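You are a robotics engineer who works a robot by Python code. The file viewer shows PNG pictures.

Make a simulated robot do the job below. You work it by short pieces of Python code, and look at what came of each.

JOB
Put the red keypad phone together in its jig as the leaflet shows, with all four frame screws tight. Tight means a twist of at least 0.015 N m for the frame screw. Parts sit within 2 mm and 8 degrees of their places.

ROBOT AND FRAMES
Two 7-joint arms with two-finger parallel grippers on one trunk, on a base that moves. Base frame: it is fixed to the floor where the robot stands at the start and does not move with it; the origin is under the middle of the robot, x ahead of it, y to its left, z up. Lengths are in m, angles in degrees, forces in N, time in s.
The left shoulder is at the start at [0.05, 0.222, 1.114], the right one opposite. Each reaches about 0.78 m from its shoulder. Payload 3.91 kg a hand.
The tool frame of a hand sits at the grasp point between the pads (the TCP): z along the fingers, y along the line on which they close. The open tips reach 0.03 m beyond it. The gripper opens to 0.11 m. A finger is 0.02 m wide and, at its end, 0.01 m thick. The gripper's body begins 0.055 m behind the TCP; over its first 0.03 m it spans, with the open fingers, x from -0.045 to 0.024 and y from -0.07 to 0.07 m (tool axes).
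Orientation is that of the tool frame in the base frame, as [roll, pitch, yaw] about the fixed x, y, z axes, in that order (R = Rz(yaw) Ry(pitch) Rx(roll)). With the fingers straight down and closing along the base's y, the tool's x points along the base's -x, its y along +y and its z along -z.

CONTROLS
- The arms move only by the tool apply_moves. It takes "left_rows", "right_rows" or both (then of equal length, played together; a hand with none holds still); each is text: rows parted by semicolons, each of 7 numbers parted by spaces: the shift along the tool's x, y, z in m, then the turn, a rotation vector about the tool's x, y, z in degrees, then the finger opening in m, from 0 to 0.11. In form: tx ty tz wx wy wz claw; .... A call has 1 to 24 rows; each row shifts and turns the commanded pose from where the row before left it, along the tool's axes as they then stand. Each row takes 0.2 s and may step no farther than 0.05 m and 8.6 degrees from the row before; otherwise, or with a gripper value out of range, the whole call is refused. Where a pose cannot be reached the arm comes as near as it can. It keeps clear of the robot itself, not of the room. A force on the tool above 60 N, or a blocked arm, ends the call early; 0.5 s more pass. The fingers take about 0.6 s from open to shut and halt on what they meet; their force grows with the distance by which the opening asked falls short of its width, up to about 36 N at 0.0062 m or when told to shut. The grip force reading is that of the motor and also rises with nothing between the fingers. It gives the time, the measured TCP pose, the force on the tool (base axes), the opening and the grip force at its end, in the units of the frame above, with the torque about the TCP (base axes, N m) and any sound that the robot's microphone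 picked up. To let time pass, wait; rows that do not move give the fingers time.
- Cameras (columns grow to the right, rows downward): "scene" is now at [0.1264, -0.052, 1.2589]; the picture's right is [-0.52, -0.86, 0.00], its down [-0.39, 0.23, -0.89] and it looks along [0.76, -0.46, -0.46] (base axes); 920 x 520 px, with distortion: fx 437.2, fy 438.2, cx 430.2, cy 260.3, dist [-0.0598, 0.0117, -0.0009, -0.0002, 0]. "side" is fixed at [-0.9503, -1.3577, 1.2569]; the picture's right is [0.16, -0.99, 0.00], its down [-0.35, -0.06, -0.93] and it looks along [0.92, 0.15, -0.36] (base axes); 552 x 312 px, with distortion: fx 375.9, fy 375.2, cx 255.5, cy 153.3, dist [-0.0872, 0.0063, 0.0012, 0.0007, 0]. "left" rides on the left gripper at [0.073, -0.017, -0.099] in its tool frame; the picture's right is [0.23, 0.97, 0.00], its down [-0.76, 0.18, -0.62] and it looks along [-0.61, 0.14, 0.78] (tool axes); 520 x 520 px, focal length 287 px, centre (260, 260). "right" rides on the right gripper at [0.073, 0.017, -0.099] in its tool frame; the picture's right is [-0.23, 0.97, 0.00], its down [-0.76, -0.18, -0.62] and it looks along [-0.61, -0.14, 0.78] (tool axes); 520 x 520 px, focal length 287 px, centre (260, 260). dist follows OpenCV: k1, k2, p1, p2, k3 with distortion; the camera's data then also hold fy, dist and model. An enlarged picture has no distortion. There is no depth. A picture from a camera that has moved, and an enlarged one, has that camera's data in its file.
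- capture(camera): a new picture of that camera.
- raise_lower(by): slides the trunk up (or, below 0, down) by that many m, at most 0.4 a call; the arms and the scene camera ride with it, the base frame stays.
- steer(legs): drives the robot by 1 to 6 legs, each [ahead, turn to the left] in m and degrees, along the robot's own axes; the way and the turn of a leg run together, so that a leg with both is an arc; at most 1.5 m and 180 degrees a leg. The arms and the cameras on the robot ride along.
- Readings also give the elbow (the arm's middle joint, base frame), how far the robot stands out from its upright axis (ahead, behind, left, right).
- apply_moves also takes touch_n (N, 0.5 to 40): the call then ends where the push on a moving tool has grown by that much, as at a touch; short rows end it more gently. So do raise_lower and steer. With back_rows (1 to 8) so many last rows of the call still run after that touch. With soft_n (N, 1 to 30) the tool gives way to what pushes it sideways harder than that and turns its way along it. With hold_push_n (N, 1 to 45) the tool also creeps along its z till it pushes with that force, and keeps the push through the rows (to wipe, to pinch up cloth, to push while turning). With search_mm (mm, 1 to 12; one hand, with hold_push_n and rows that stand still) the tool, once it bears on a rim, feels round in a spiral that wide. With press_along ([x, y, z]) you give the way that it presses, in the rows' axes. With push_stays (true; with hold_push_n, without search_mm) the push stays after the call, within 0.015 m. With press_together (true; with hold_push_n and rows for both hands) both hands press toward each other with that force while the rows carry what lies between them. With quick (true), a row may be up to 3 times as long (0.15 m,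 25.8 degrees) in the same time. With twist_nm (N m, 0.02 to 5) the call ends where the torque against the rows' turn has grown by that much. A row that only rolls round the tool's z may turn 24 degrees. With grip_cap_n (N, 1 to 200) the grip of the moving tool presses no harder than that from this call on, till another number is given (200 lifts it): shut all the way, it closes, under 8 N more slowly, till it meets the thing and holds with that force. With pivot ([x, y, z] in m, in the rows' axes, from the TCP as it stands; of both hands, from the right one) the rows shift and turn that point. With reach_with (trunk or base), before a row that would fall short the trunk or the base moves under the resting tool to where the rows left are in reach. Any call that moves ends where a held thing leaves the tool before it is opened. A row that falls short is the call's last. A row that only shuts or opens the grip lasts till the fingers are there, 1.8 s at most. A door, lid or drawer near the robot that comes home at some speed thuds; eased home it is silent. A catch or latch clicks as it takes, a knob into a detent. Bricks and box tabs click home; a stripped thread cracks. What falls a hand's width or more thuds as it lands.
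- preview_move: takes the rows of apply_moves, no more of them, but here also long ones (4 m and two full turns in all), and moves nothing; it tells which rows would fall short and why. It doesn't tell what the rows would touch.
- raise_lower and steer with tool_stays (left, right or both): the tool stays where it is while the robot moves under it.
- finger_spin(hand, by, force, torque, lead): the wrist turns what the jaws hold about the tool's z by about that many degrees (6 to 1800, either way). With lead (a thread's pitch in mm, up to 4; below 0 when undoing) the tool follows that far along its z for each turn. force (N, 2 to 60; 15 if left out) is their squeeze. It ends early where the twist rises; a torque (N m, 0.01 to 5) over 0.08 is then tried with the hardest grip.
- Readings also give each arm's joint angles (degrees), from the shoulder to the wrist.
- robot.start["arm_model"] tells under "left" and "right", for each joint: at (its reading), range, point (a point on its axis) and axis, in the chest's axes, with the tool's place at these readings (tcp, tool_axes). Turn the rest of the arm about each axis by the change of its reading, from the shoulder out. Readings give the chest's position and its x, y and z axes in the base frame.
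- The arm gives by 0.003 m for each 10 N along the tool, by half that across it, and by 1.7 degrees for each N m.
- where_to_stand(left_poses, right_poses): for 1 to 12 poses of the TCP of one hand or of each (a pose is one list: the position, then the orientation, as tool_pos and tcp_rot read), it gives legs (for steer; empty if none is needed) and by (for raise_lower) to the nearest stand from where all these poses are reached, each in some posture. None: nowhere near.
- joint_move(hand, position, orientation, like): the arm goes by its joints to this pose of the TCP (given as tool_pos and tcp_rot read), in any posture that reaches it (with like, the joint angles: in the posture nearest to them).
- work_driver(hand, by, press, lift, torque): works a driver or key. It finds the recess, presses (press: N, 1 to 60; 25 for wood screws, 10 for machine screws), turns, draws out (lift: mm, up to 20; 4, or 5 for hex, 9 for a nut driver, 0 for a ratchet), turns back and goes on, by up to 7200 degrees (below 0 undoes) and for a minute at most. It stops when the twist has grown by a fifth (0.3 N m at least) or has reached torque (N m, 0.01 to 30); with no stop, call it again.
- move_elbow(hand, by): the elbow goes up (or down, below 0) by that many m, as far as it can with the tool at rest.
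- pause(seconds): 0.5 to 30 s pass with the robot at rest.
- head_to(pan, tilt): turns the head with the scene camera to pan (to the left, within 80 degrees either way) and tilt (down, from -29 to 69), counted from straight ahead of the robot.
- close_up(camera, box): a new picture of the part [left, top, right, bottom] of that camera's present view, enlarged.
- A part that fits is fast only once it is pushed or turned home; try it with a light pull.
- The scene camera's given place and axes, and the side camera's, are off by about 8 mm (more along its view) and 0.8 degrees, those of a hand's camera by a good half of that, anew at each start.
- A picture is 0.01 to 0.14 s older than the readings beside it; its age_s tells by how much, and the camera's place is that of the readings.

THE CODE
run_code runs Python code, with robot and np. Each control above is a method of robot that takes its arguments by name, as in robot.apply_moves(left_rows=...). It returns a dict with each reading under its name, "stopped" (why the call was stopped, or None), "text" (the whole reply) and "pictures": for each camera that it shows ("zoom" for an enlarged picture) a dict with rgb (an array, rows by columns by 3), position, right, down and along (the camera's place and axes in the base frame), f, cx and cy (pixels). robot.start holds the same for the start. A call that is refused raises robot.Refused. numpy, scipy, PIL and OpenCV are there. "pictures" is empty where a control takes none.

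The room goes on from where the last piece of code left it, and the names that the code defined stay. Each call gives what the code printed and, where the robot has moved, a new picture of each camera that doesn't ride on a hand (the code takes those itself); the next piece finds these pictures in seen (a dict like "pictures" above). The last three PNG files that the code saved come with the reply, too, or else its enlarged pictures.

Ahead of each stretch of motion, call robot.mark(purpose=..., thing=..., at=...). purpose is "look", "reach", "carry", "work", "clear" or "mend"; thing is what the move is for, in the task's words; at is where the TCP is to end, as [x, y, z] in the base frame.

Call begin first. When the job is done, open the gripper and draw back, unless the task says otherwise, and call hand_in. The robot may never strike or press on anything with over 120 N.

Request:
begin()

```text
The code runs in /workdir/runs/start0.
t: 0.0
left_tool_pos: [0.3359, -0.058, 1.0606]
left_tcp_rot: [-179.9, 0.1, -179.9]
left_wrist_force: [-0.2, 0.0, -0.5]
left_torque: [-0.01, 0.02, 0.0]
left_grip_width: 0.1102
left_grip_force: 0.0
left_joint angles: [134.9, 1.6, -110.0, 95.3, 135.4, -73.2, 78.4]
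left_elbow: [0.2678, 0.2123, 1.3175]
right_tool_pos: [0.2584, -0.3854, 1.0939]
right_tcp_rot: [-180.0, 0.0, -180.0]
right_wrist_force: [-1.0, 0.2, 0.1]
right_torque: [-0.02, 0.01, 0.02]
right_grip_width: 0.1103
right_grip_force: 0.1
right_joint angles: [42.8, 100.6, -10.1, 122.8, 116.2, -112.6, 33.2]
right_elbow: [0.029, -0.5173, 1.1639]
trunk travel left (down, up): [-0.356, 0.127]
robot x, y, heading: [-0.0041, 0.0023, -0.0]
stands out: [0.382, 0.293, 0.293, 0.582]
chest position: [0.0002, -0.0004, 1.113]
chest axes: [[1.0, 0.0, 0.0], [0.0, 1.0, 0.0], [0.0, 0.0, 1.0]]
head pan, tilt: [-31.0, 27.1]
at 0 s; pictures: scene, side
```

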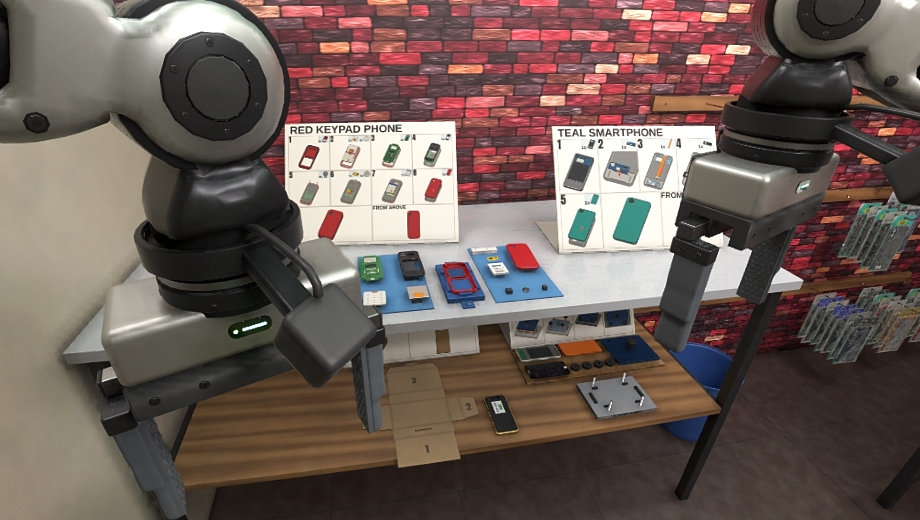

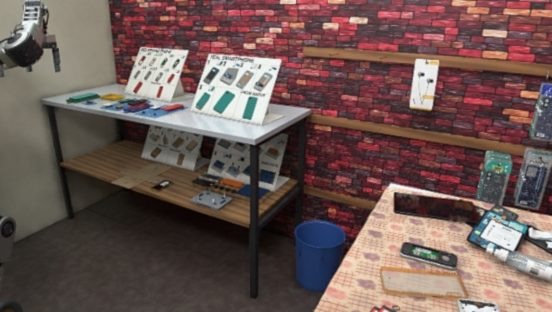

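```python
from PIL import Image
import os
print(robot.start.keys())
def save(p,name):
    Image.fromarray(p['rgb']).save(name)
r=robot.close_up(camera='scene',box=[275,115,470,250]); save(r['pictures']['zoom'],'a.png'); print(r['text'])
r=robot.close_up(camera='scene',box=[345,230,575,325]); save(r['pictures']['zoom'],'b.png')
r=robot.close_up(camera='side',box=[40,60,220,150]); save(r['pictures']['zoom'],'c.png')
print({k:v for k,v in r['pictures']['zoom'].items() if k!='rgb'})
print(robot.start['arm_model'])
```

```text
dict_keys(['stopped', 'text', 't', 'left_tool_pos', 'left_tcp_rot', 'left_wrist_force', 'left_torque', 'left_grip_width', 'left_grip_force', 'left_joint angles', 'left_elbow', 'right_tool_pos', 'right_tcp_rot', 'right_wrist_force', 'right_torque', 'right_grip_width', 'right_grip_force', 'right_joint angles', 'right_elbow', 'trunk travel left (down, up)', 'robot x, y, heading', 'stands out', 'chest position', 'chest axes', 'head pan, tilt', 'pictures', 'arm_model'])
3.79 times; it has an f, cx and cy of its own
{'position': array([-0.9503, -1.3577,  1.2569]), 'right': array([ 0.1576, -0.9875,  0.    ]), 'down': array([-0.3535, -0.0564, -0.9337]), 'along': array([ 0.922 ,  0.1472, -0.358 ]), 'f': 1101.4, 'cx': 656.0, 'cy': 304.6, 'age_s': 0.037}
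{'left': {'at': [134.93, 1.61, -110.04, 95.29, 135.38, -73.18, 78.39], 'range': [[-66.0, 170.0], [-23.0, 147.0], [-147.0, 147.0], [2.0, 144.0], [-164.0, 164.0], [-115.0, 115.0], [-172.0, 172.0]], 'point': [[0.05, 0.1578, 0.0], [0.05, 0.2222, 0.0], [0.1132, 0.2248, 0.063], [0.2658, 0.2118, 0.2056], [0.2983, 0.1242, 0.1927], [0.3364, -0.0594, 0.1363], [0.3364, -0.0594, 0.0813]], 'axis': [[0.0, -1.0, 0.0], [-0.7063, 0.0, 0.7079], [-0.7077, -0.0281, -0.706], [0.6567, 0.3426, -0.6719], [-0.1944, 0.9377, 0.2881], [-0.9792, -0.2027, -0.001], [-0.0012, 0.0011, 1.0]], 'slides': [False, False, False, False, False, False, False], 'tcp': [0.3366, -0.0596, -0.0537], 'tool_axes': [[-1.0, -0.0014, -0.0012], [-0.0014, 1.0, -0.0011], [0.0012, -0.0011, -1.0]]}, 'right': {'at': [42.82, 100.63, -10.05, 122.78, 116.24, -112.56, 33.19], 'range': [[-66.0, 170.0], [-23.0, 147.0], [-147.0, 147.0], [2.0, 144.0], [-164.0, 164.0], [-115.0, 115.0], [-172.0, 172.0]], 'point': [[0.05, -0.1578, 0.0], [0.05, -0.2222, 0.0], [0.0388, -0.31, 0.0121], [0.0295, -0.5154, 0.0511], [0.1077, -0.4857, 0.0946], [0.2591, -0.3868, 0.1698], [0.2591, -0.3868, 0.1148]], 'axis': [[0.0, -1.0, 0.0], [-0.7335, 0.0, -0.6797], [-0.1253, -0.9829, 0.1352], [-0.5298, 0.1816, 0.8285], [0.7731, 0.5051, 0.3837], [0.5471, -0.8371, -0.0004], [-0.0002, 0.0003, -1.0]], 'slides': [False, False, False, False, False, False, False], 'tcp': [0.2591, -0.3867, -0.0202], 'tool_axes': [[-1.0, 0.0004, 0.0002], [0.0004, 1.0, 0.0003], [-0.0002, 0.0003, -1.0]]}}
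at 0 s; pictures: a.png, b.png, c.png
```

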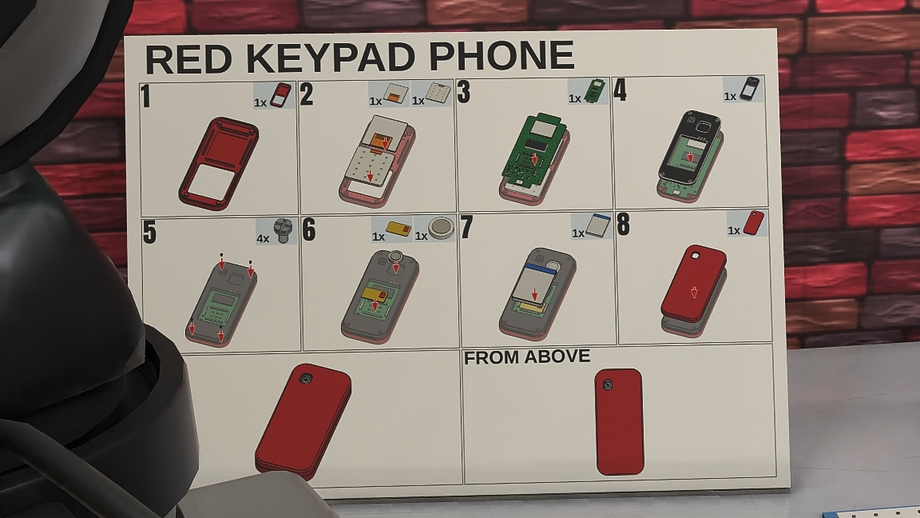

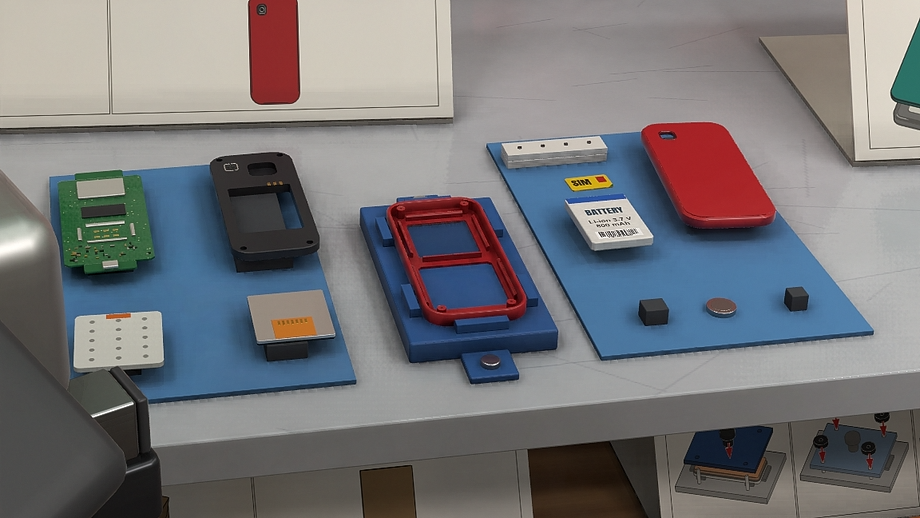

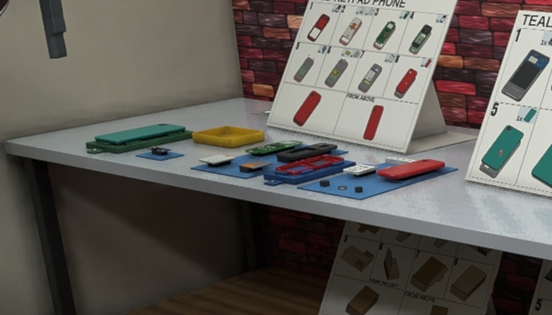

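```python
def cu(cam,box,name=None):
    r=robot.close_up(camera=cam,box=box); p=r['pictures']['zoom']
    if name: save(p,name)
    return p
cu('scene',[300,128,380,173],'a.png');cu('scene',[365,128,460,173],'b.png');cu('scene',[295,168,385,210],'c.png')
```

```text
at 0 s; pictures: a.png, b.png, c.png
```

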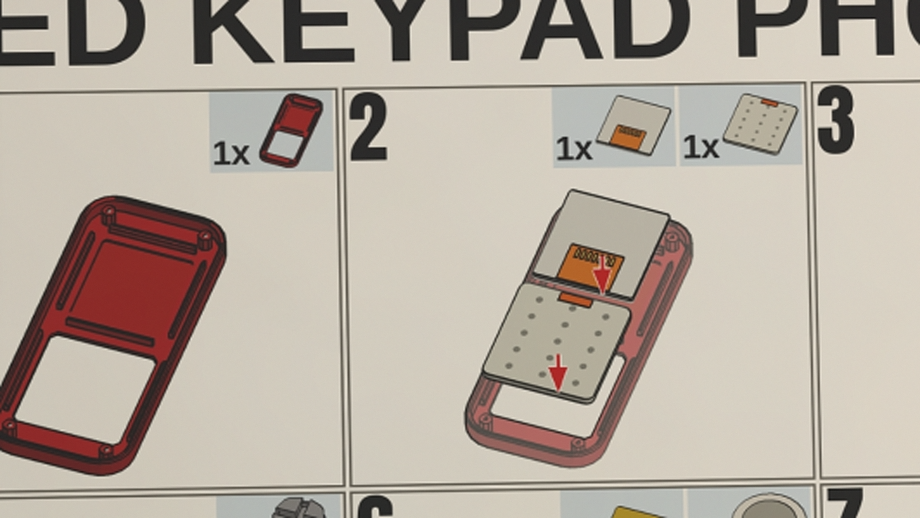

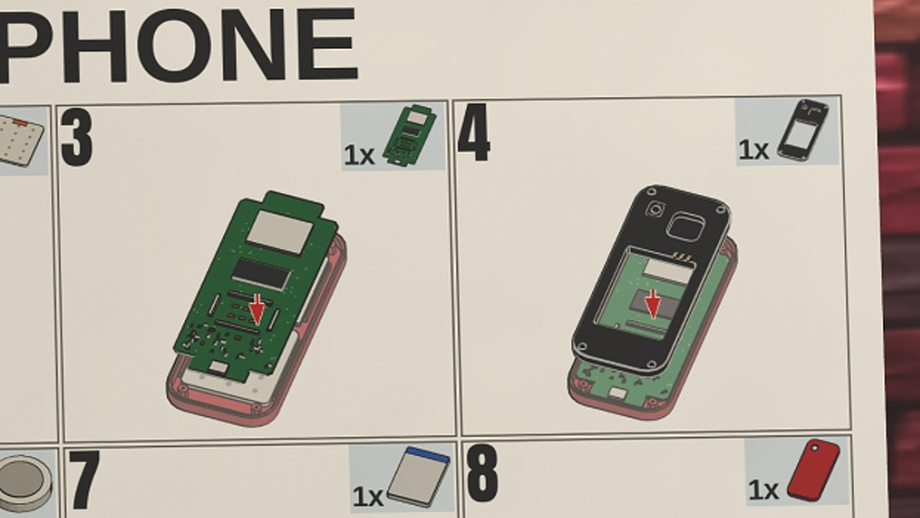

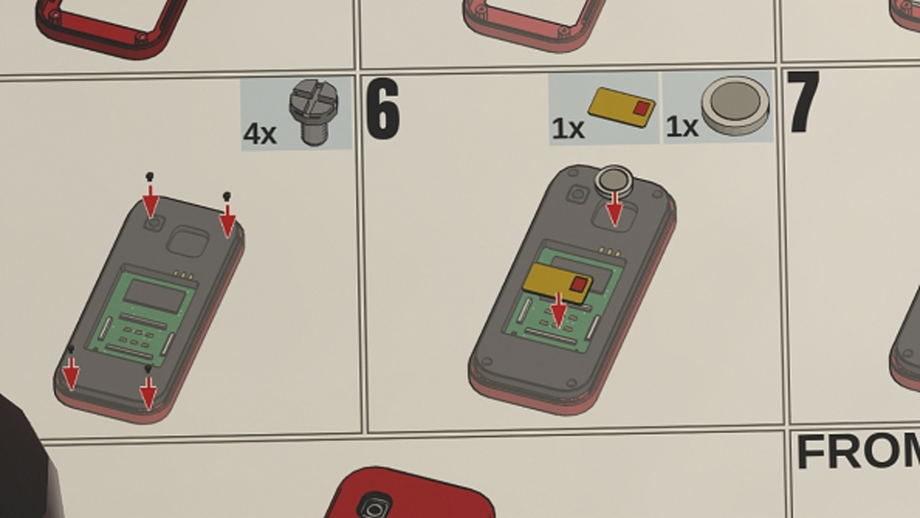

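```python
cu('scene',[365,165,460,210],'a.png');cu('scene',[430,240,530,312],'b.png');cu('side',[50,75,130,120],'c.png')
```

```text
at 0 s; pictures: a.png, b.png, c.png
```

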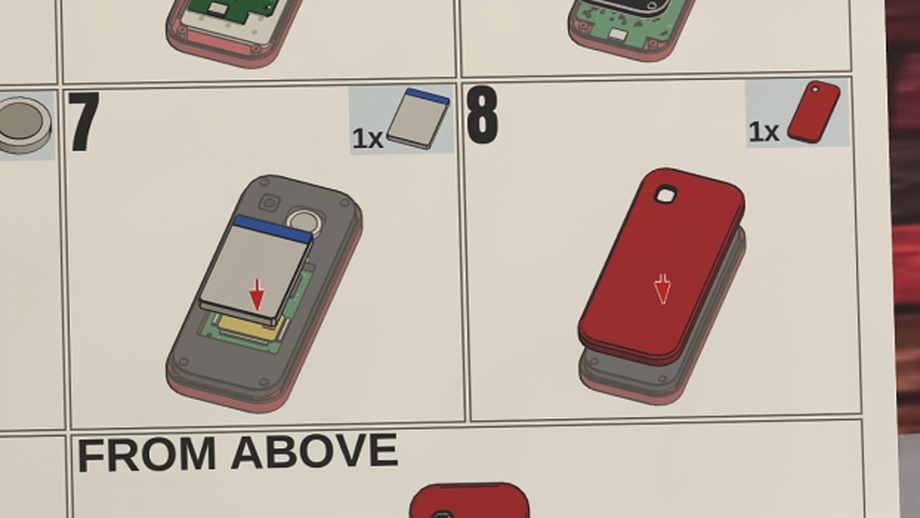

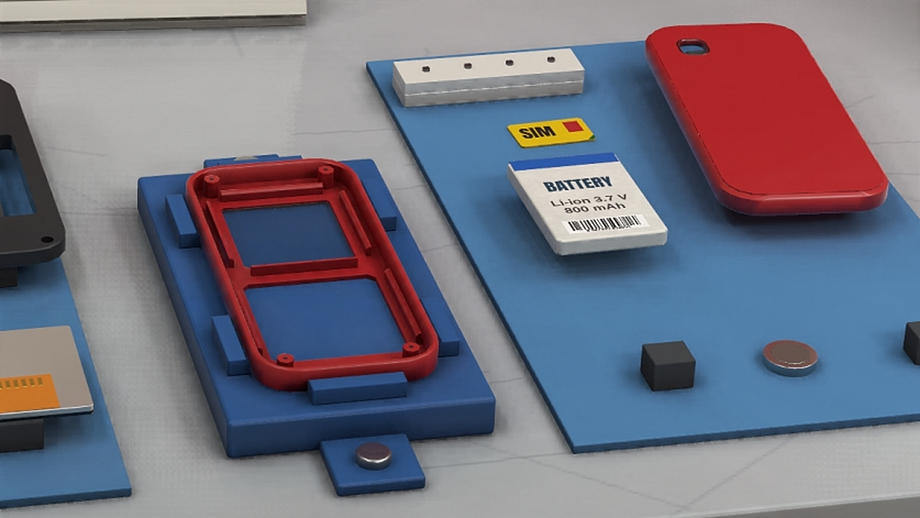

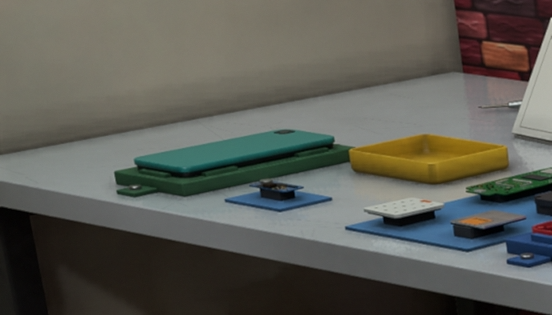

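```python
cu('side',[95,75,165,115],'a.png');cu('side',[130,75,290,145],'b.png');cu('scene',[500,190,820,330],'c.png')
```

```text
at 0 s; pictures: a.png, b.png, c.png
```

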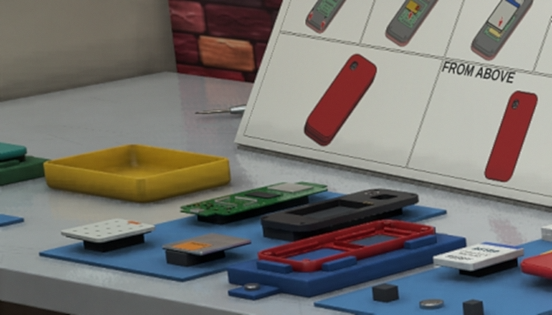

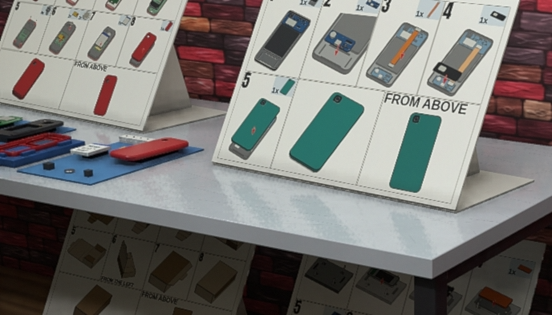

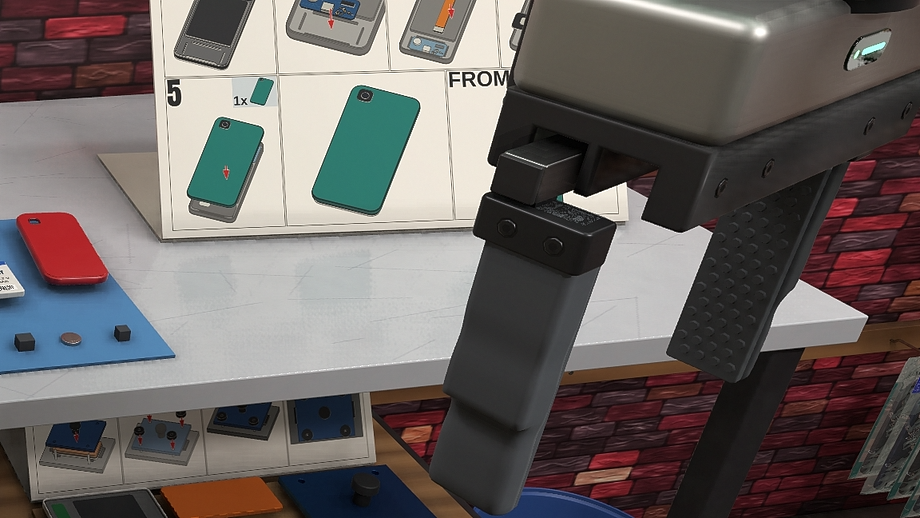

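```python
for c,n in (('left','a.png'),('right','b.png')):
    r=robot.capture(camera=c); save(r['pictures'][c],n)
cu('scene',[370,300,740,480],'c.png')
```

```text
at 0 s; pictures: a.png, b.png, c.png
```

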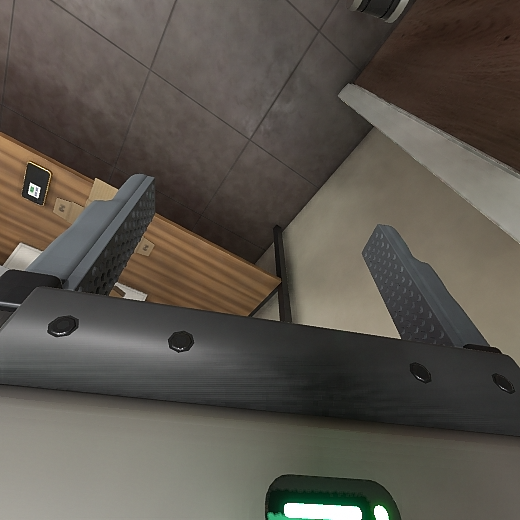

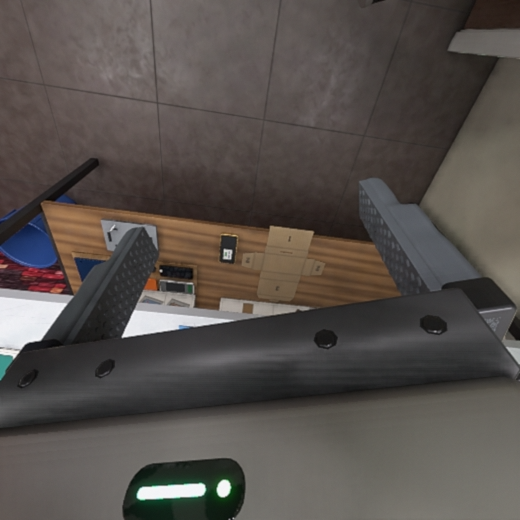

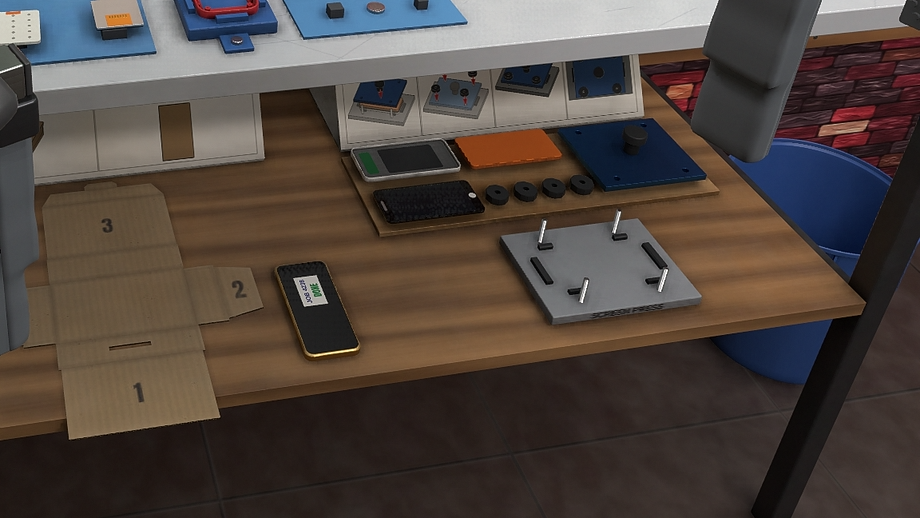

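```python
import cv2
from scipy.spatial.transform import Rotation as Rot
np.set_printoptions(precision=4,suppress=True)
def ray(p,u,v):
    if 'dist' in p and p['dist'] is not None and np.any(np.array(p['dist'])!=0):
        K=np.array([[p['f'],0,p['cx']],[0,p.get('fy',p['f']),p['cy']],[0,0,1]])
        x,y=cv2.undistortPoints(np.array([[[u,v]]],float),K,np.array(p['dist'],float))[0,0]
    else:
        x=(u-p['cx'])/p['f']; y=(v-p['cy'])/p.get('fy',p['f'])
    d=np.array(p['along'])+x*np.array(p['right'])+y*np.array(p['down'])
    return np.array(p['position'],float),d/np.linalg.norm(d)
def tri(*obs):
    A=np.zeros((3,3));b=np.zeros(3);R=[]
    for p,u,v in obs:
        o,d=ray(p,u,v);M=np.eye(3)-np.outer(d,d);A+=M;b+=M@o;R.append((o,M))
    X=np.linalg.solve(A,b)
    return X,[round(float(np.linalg.norm(M@(X-o))),4) for o,M in R]
def onz(p,u,v,z):
    o,d=ray(p,u,v);return o+d*(z-o[2])/d[2]
def proj(p,X):
    X=np.array(X,float)-np.array(p['position']);z=X@np.array(p['along'])
    x=X@np.array(p['right'])/z;y=X@np.array(p['down'])/z
    if 'dist' in p and p['dist'] is not None:
        k1,k2,p1,p2,k3=p['dist'];r2=x*x+y*y;s=1+k1*r2+k2*r2*r2+k3*r2**3
        x,y=x*s+2*p1*x*y+p2*(r2+2*x*x),y*s+p1*(r2+2*y*y)+2*p2*x*y
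    return np.stack([p['cx']+p['f']*x,p['cy']+p.get('fy',p['f'])*y],-1)
S1=cu('scene',[430,240,530,312]);D1=cu('side',[95,75,165,115]);S2=cu('scene',[345,230,575,325])
print({k:v for k,v in robot.start['pictures']['scene'].items() if k!='rgb'})
print(tri((S1,373,452),(D1,251,285)))
print(tri((S1,790,352),(D1,432,302)))
print(tri((S1,666,350),(D1,385,286)))
print(tri((S2,291,317),(D1,207,243)))
print(tri((S2,118,340),(D1,107,229)))
sc=robot.start['pictures']['scene'];sd=robot.start['pictures']['side']
print('corner R front',tri((sc,803,283),(sd,253,140)))
print('corner L front',tri((sc,63,353),(sd,41,99)))
```

```text
{'position': array([ 0.1264, -0.052 ,  1.2589]), 'right': array([-0.5151, -0.8571,  0.    ]), 'down': array([-0.3904,  0.2346, -0.8902]), 'along': array([ 0.763 , -0.4586, -0.4555]), 'f': 437.2, 'cx': 430.2, 'cy': 260.3, 'fy': 438.2, 'dist': array([-0.0598,  0.0117, -0.0009, -0.0002,  0.    ]), 'model': 'radial', 'age_s': 0.04}
(array([ 0.6802, -0.467 ,  0.8095]), [0.0065, 0.0065])
(array([ 0.6629, -0.5954,  0.8088]), [0.0069, 0.0069])
(array([ 0.6741, -0.5601,  0.8146]), [0.0068, 0.0068])
(array([ 0.7521, -0.4001,  0.8166]), [0.0064, 0.0064])
(array([ 0.7726, -0.3183,  0.8184]), [0.0068, 0.0068])
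corner R front (array([ 0.3799, -1.1377,  0.7998]), [0.0057, 0.0057])
corner L front (array([0.9021, 0.188 , 0.8041]), [0.0057, 0.0057])
at 0 s; pictures: 017_zoom.png, 018_zoom.png, 019_zoom.png
```

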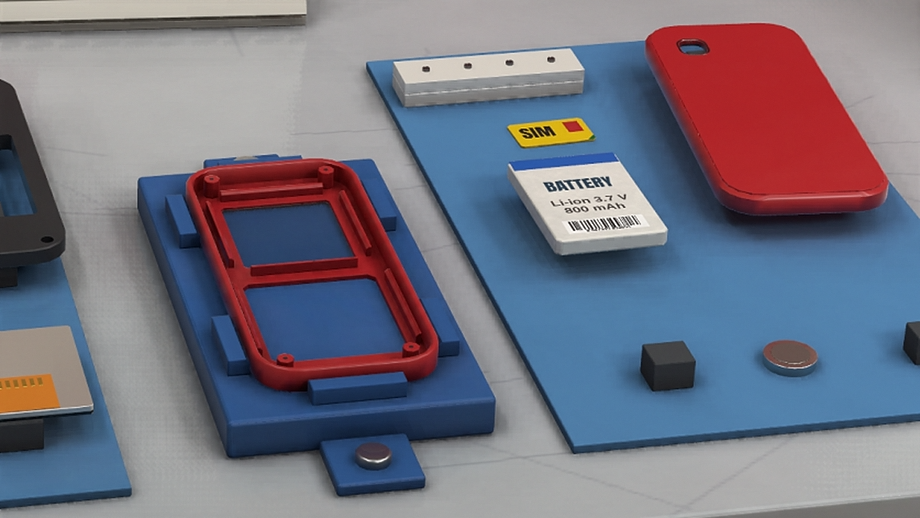

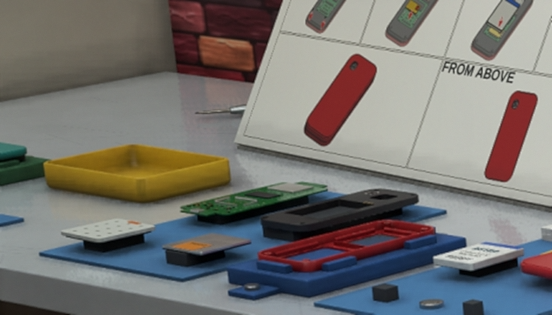

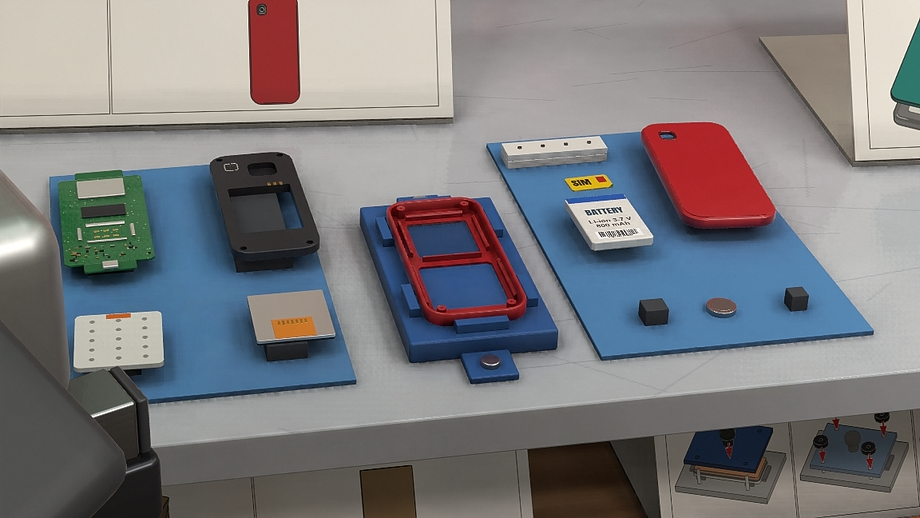

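```python
th=np.arctan2(-0.366,0.930)
A=np.array([np.cos(th),np.sin(th),0]);L=np.array([-np.sin(th),np.cos(th),0])
J0=np.array([0.680,-0.467,0])
def bl(X):X=X-J0;return np.array([X@A,X@L,X[2]]).round(3)
for n,(p,u,v,z) in dict(tip=(D1,195,112,.805),hid=(D1,246,109,.805),leafL=(D1,235,144,.80),yel1=(D1,46,186,.80),yel2=(D1,143,201,.80),yel3=(D1,230,183,.80),backcorner=(D1,175,72,.80),
  leafR=(S2,453,122,.80),teal_L=(S2,855,164,.8),cubeL=(S2,653,303,.815),cubeR=(S2,797,291,.815),spk=(S2,721,305,.805),scr=(S2,554,147,.815),cover=(S2,710,170,.82),sim=(S2,588,183,.803),bat=(S2,608,220,.818),
  disp=(S2,291,317,.816),key=(S2,118,340,.816),pcb=(S2,105,220,.816),frame=(S2,265,205,.82),jig=(S2,455,258,.82),edge=(S2,600,395,.8)).items():
    X=onz(p,u,v,z);print(n,X,bl(X))
print(np.degrees(th), bl(np.zeros(3)))
cu('side',[0,0,276,156],'a.png');cu('side',[0,156,276,312],'b.png');cu('side',[108,82,138,99],'c.png')
```

```text
tip [ 1.1889 -0.1547  0.805 ] [0.359 0.477 0.805]
hid [ 1.2072 -0.1896  0.805 ] [0.389 0.451 0.805]
leafL [ 1.0983 -0.2357  0.8   ] [0.305 0.368 0.8  ]
yel1 [ 0.937  -0.1714  0.8   ] [0.131 0.369 0.8  ]
yel2 [ 0.9027 -0.2665  0.8   ] [0.134 0.268 0.8  ]
yel3 [ 0.9676 -0.2994  0.8   ] [0.206 0.261 0.8  ]
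backcorner [ 1.3782 -0.0343  0.8   ] [0.491 0.658 0.8  ]
leafR [ 0.9385 -0.6231  0.8   ] [ 0.298 -0.051  0.8  ]
teal_L [ 0.7656 -0.7952  0.8   ] [ 0.2   -0.274  0.8  ]
cubeL [ 0.6837 -0.5688  0.815 ] [ 0.041 -0.093  0.815]
cubeR [ 0.6555 -0.6387  0.815 ] [ 0.04  -0.169  0.815]
spk [ 0.6769 -0.6088  0.805 ] [ 0.049 -0.133  0.805]
scr [ 0.8524 -0.6357  0.815 ] [ 0.222 -0.094  0.815]
cover [ 0.7745 -0.6866  0.82  ] [ 0.168 -0.17   0.82 ]
sim [ 0.8232 -0.639   0.803 ] [ 0.196 -0.108  0.803]
bat [ 0.7599 -0.6014  0.818 ] [ 0.124 -0.096  0.818]
disp [ 0.7634 -0.4071  0.816 ] [0.056 0.086 0.816]
key [ 0.7877 -0.3256  0.816 ] [0.048 0.171 0.816]
pcb [ 0.903  -0.3705  0.816 ] [0.172 0.171 0.816]
frame [ 0.867  -0.4496  0.82  ] [0.168 0.085 0.82 ]
jig [ 0.7649 -0.5051  0.82  ] [ 0.093 -0.004  0.82 ]
edge [ 0.65   -0.5098  0.8   ] [-0.012 -0.051  0.8  ]
-21.482038326307748 [-0.804  0.186  0.   ]
at 0 s; pictures: a.png, b.png, c.png
```

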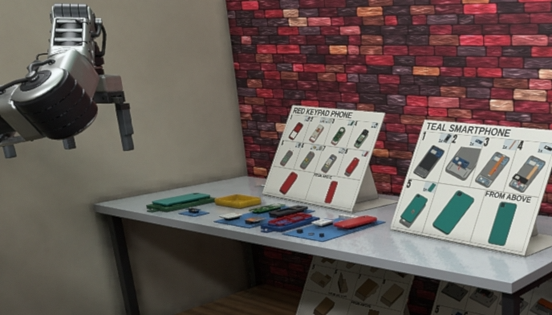

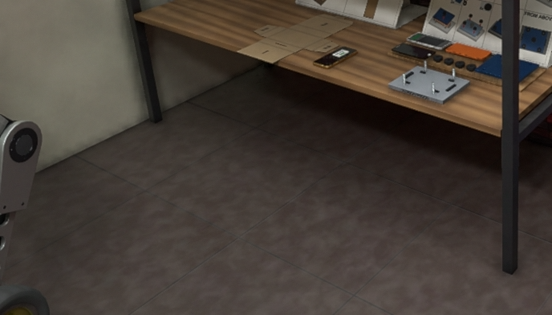

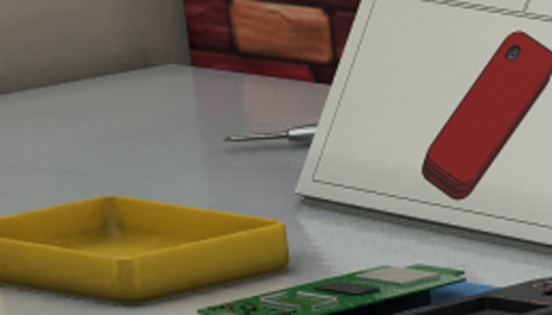

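```python
pl=robot.capture(camera='left')['pictures']['left'];pr=robot.capture(camera='right')['pictures']['right']
for n,(p,u,v,z) in dict(leg=(pl,277,228,0),wall1=(pl,320,185,0),wall2=(pl,372,128,0),white=(pl,341,95,0),white2=(pl,350,84,0),r_white=(pr,448,48,0),r_wall=(pr,425,195,0),r_wall2=(pr,497,58,0),legR=(pr,97,161,0)).items():
    X=onz(p,u,v,z);print(n,X,bl(X))
print(tri((pl,341,95),(pr,448,48)))
print(bl(np.array([0.9021,0.188,0.8])),bl(np.array([0.3799,-1.1377,0.8])))
save(pl,'a.png');save(pr,'b.png');cu('side',[0,0,552,312],'c.png')
```

```text
leg [0.9529 0.1677 0.    ] [0.021 0.691 0.   ]
wall1 [0.7026 0.2896 0.    ] [-0.256  0.712  0.   ]
wall2 [0.4425 0.3999 0.    ] [-0.538  0.72   0.   ]
white [0.3672 0.2421 0.    ] [-0.551  0.545  0.   ]
white2 [0.3288 0.2592 0.    ] [-0.593  0.547  0.   ]
r_white [0.3703 0.2309 0.    ] [-0.544  0.536  0.   ]
r_wall [0.914  0.2204 0.    ] [-0.034  0.725  0.   ]
r_wall2 [0.4374 0.3978 0.    ] [-0.542  0.716  0.   ]
legR [ 0.4414 -1.1282  0.    ] [ 0.02  -0.703  0.   ]
(array([ 0.3739,  0.2529, -0.0421]), [0.003, 0.003])
[-0.033  0.691  0.8  ] [-0.034 -0.734  0.8  ]
at 0 s; pictures: a.png, b.png, c.png
```

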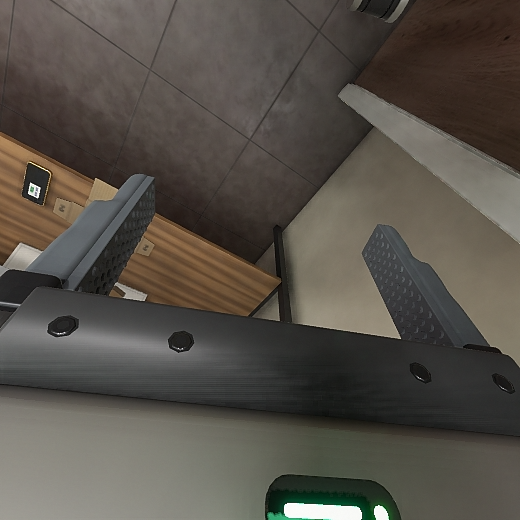

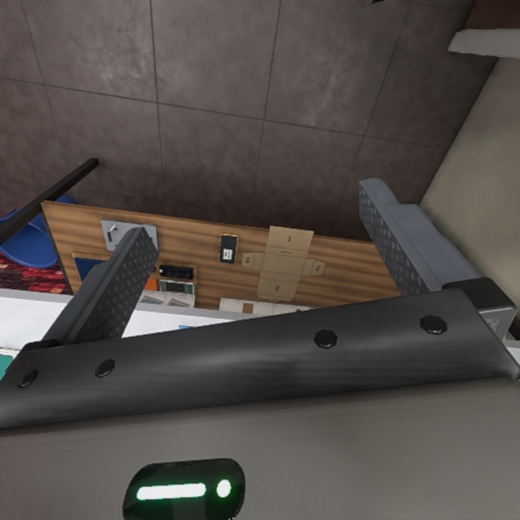

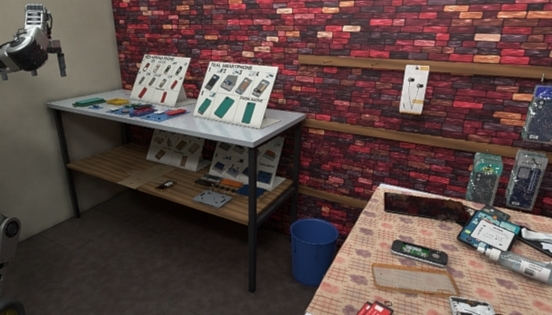

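```python
Z1=cu('scene',[370,300,740,480]);Z2=cu('side',[0,156,276,312])
X,e=tri((Z1,315,310),(Z2,335,57));print('phone',X,bl(X),e)
X,e=tri((Z1,220,418),(Z2,256,60));print('card R',X,bl(X),e)
X,e=tri((Z1,70,438),(Z2,238,52));print('card L',X,bl(X),e)
X,e=tri((Z1,863,303),(Z2,502,131));print('shelf corner',X,bl(X),e)
from scipy.optimize import fsolve
def drive(legs,p=(-0.0041,0.0023,0)):
    x,y,h=p;h=np.radians(h)
    for s,t in legs:
        t=np.radians(t);c=s*(np.sinc(t/2/np.pi))
        x+=c*np.cos(h+t/2);y+=c*np.sin(h+t/2);h+=t
    return np.array([x,y,np.degrees(h)])
T=J0-0.36*A+0.04*L
for s1 in (0.05,0.1,0.15):
    f=lambda q:drive([(s1,q[0]),(q[1],-21.5-q[0])])[:2]-T[:2]
    print(s1,fsolve(f,[-50,.3]))
cu('side',[0,190,70,312],'a.png')
```

```text
phone [ 0.7083 -0.6054  0.4119] [ 0.077 -0.118  0.412] [0.0098, 0.0098]
card R [ 0.6268 -0.4277  0.4366] [-0.064  0.017  0.437] [0.0194, 0.0194]
card L [ 0.7097 -0.3194  0.4047] [-0.026  0.148  0.405] [0.0103, 0.0103]
shelf corner [ 0.4246 -1.1182  0.4009] [ 0.001 -0.7    0.401] [0.009, 0.009]
0.05 [-59.737    0.4326]
0.1 [-61.8878   0.3857]
0.15 [-64.025    0.3388]
at 0 s; pictures: a.png
```

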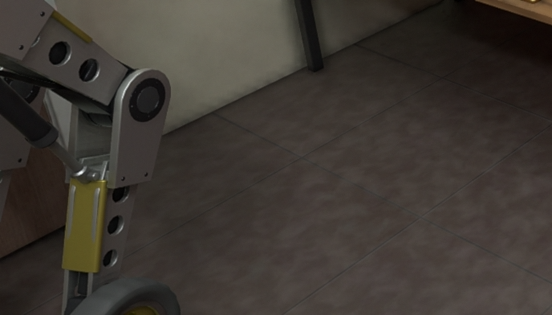

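```python
robot.mark(purpose='reach',thing='red keypad phone parts on the bench',at=[0.66,-0.48,1.06])
r=robot.steer(legs=[[0.1,-61.9],[0.386,40.4]]);print(r['text'])
r=robot.head_to(pan=0,tilt=42);print(r['text'])
```

```text
t: 5.5
left_tool_pos: [0.6568, -0.4795, 1.0598]
left_tcp_rot: [-179.8, 0.1, 158.6]
left_wrist_force: [0.0, -0.8, -0.2]
left_torque: [0.01, 0.0, -0.01]
left_grip_width: 0.1102
left_grip_force: 0.1
left_joint angles: [134.9, 1.7, -110.0, 95.4, 135.3, -73.2, 78.5]
left_elbow: [0.6897, -0.1983, 1.3179]
right_tool_pos: [0.4646, -0.7529, 1.0937]
right_tcp_rot: [-180.0, 0.0, 158.5]
right_wrist_force: [0.2, 0.5, -0.2]
right_torque: [-0.01, 0.02, -0.01]
right_grip_width: 0.1103
right_grip_force: 0.1
right_joint angles: [42.8, 100.6, -10.0, 122.8, 116.3, -112.6, 33.2]
right_elbow: [0.2036, -0.7889, 1.164]
trunk travel left (down, up): [-0.356, 0.127]
robot x, y, heading: [0.362, -0.2977, -21.4]
stands out: [0.381, 0.293, 0.293, 0.582]
chest position: [0.3638, -0.3007, 1.1139]
chest axes: [[0.9308, -0.3655, 0.0001], [0.3655, 0.9308, 0.0], [-0.0001, 0.0, 1.0]]
head pan, tilt: [-31.0, 27.1]
t: 6.8
left_tool_pos: [0.6573, -0.4796, 1.0597]
left_tcp_rot: [-179.8, 0.1, 158.7]
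left_wrist_force: [-0.1, 0.3, -0.4]
left_torque: [-0.01, -0.01, -0.01]
left_grip_width: 0.1102
left_grip_force: 0.0
left_joint angles: [134.9, 1.7, -110.0, 95.4, 135.3, -73.2, 78.4]
left_elbow: [0.6897, -0.1983, 1.3179]
right_tool_pos: [0.465, -0.754, 1.0932]
right_tcp_rot: [180.0, 0.1, 158.6]
right_wrist_force: [0.0, -0.4, 0.1]
right_torque: [0.0, 0.01, -0.02]
right_grip_width: 0.1103
right_grip_force: 0.0
right_joint angles: [42.8, 100.6, -10.0, 122.8, 116.3, -112.6, 33.2]
right_elbow: [0.2036, -0.7889, 1.164]
trunk travel left (down, up): [-0.356, 0.127]
robot x, y, heading: [0.3623, -0.2979, -21.4]
stands out: [0.382, 0.293, 0.293, 0.582]
chest position: [0.3642, -0.3009, 1.1139]
chest axes: [[0.9309, -0.3653, 0.0], [0.3653, 0.9309, 0.0], [0.0, 0.0, 1.0]]
head pan, tilt: [0.0, 41.9]
at 7 s; pictures: scene, side
```

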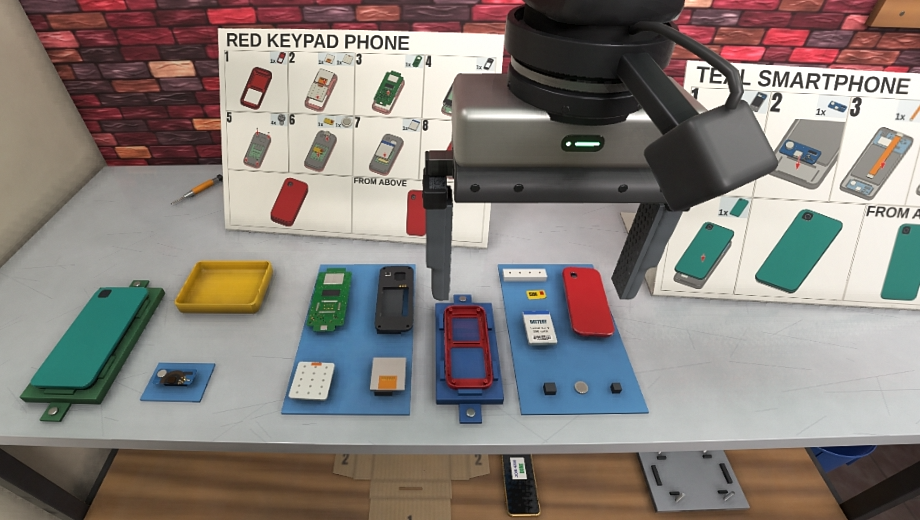

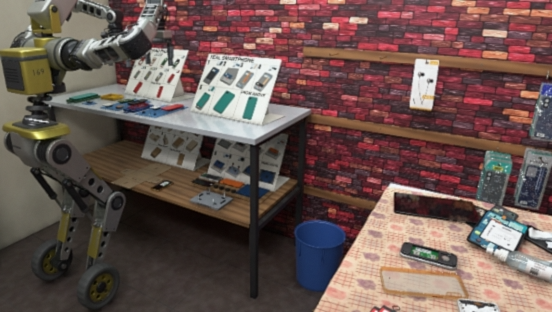

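```python
SD=cu('scene',[150,160,250,216],'a.png');SJ=cu('scene',[400,290,560,425],'b.png');SL=cu('scene',[270,255,430,420],'c.png')
SC=seen['scene']
print({k:v for k,v in SC.items() if k!='rgb'})
```

```text
{'position': array([ 0.4873, -0.3475,  1.2338]), 'right': array([-0.3655, -0.9308,  0.    ]), 'down': array([-0.6219,  0.2442, -0.7441]), 'along': array([ 0.6926, -0.272 , -0.6681]), 'f': 437.2, 'cx': 430.2, 'cy': 260.3, 'fy': 438.2, 'dist': array([-0.0598,  0.0117, -0.0009, -0.0002,  0.    ]), 'model': 'radial', 'age_s': 0.031}
at 7 s; pictures: a.png, b.png, c.png
```

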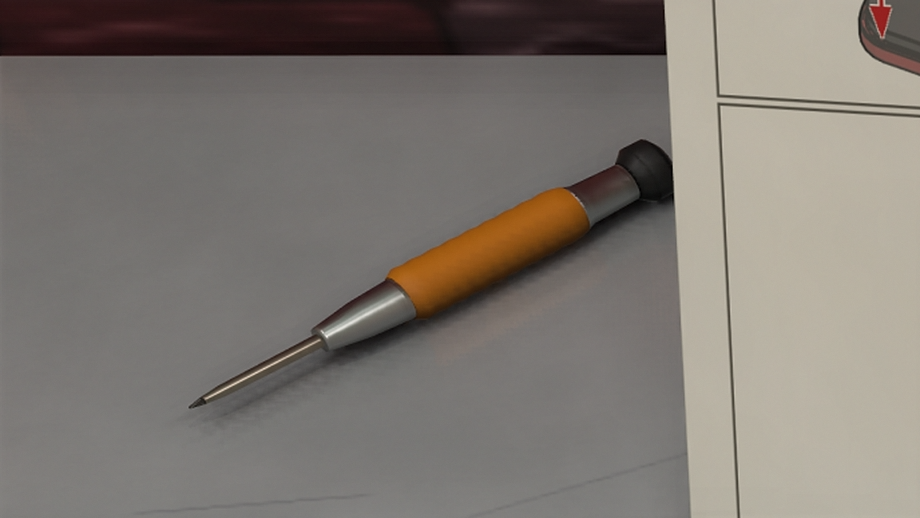

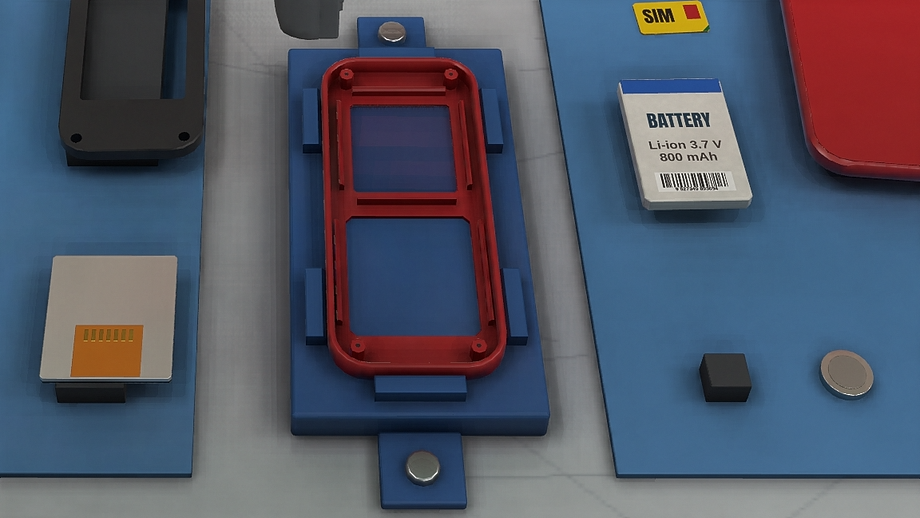

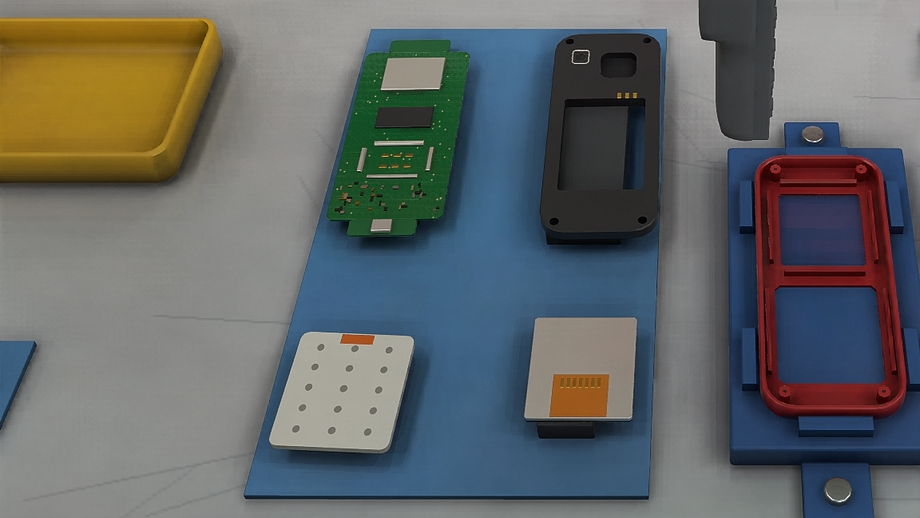

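```python
SR1=cu('scene',[490,258,630,350],'a.png');SR2=cu('scene',[525,360,645,420],'b.png');SJ2=cu('scene',[420,298,520,398],'c.png')
```

```text
at 7 s; pictures: a.png, b.png, c.png
```

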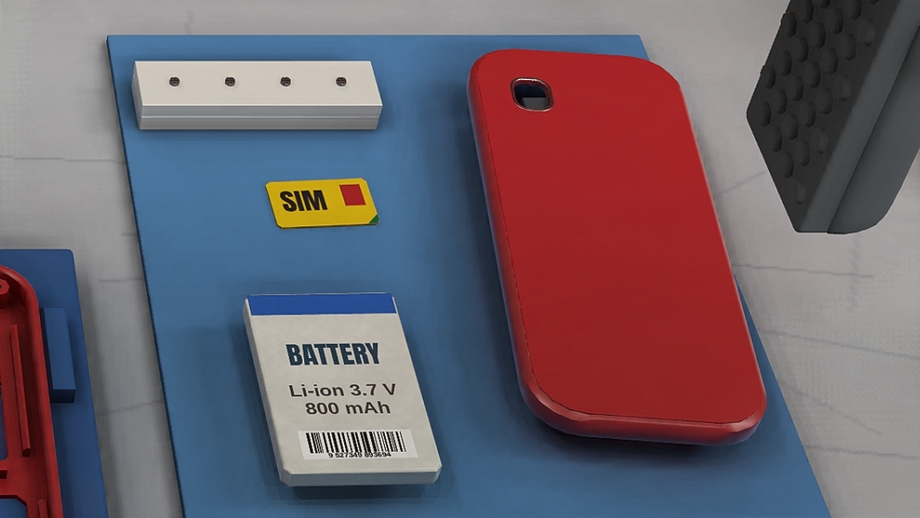

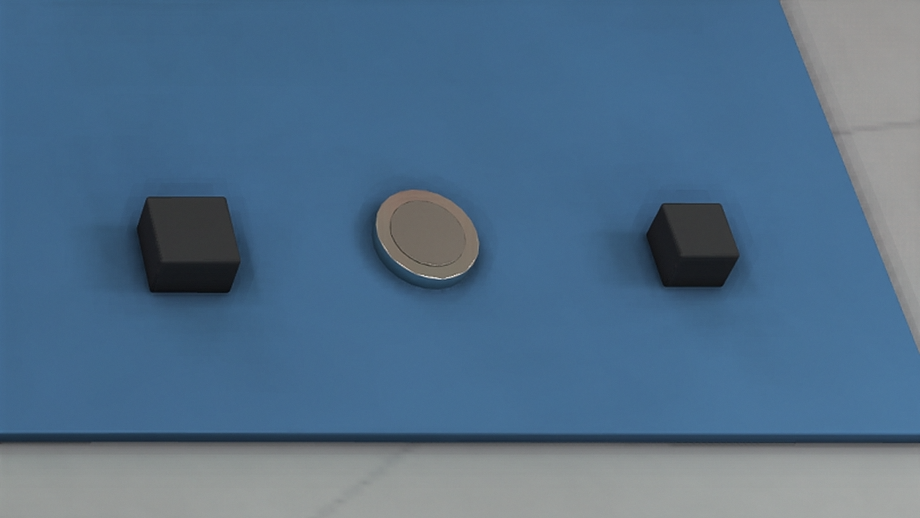

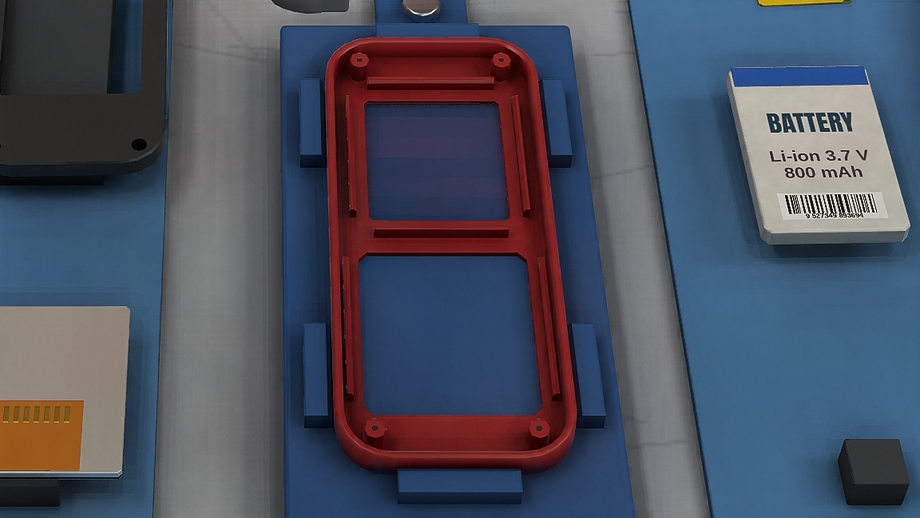

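```python
r=robot.capture(camera='left');PL0=r['pictures']['left'];save(PL0,'a.png');print(r.keys());print(r['text'])
print({k:v for k,v in PL0.items() if k!='rgb'})
r=robot.capture(camera='right');PR0=r['pictures']['right'];save(PR0,'b.png')
LZ0=cu('left',[130,60,410,340],'c.png')
```

```text
dict_keys(['stopped', 'text', 'taken', 'pictures'])
taken
{'position': array([ 0.5805, -0.4671,  1.1586]), 'right': array([ 0.1443,  0.9895, -0.0012]), 'down': array([ 0.773 , -0.1119,  0.6244]), 'along': array([ 0.6178, -0.0911, -0.7811]), 'f': 286.9, 'cx': 260.0, 'cy': 260.0, 'age_s': 0.042}
at 7 s; pictures: a.png, b.png, c.png
```

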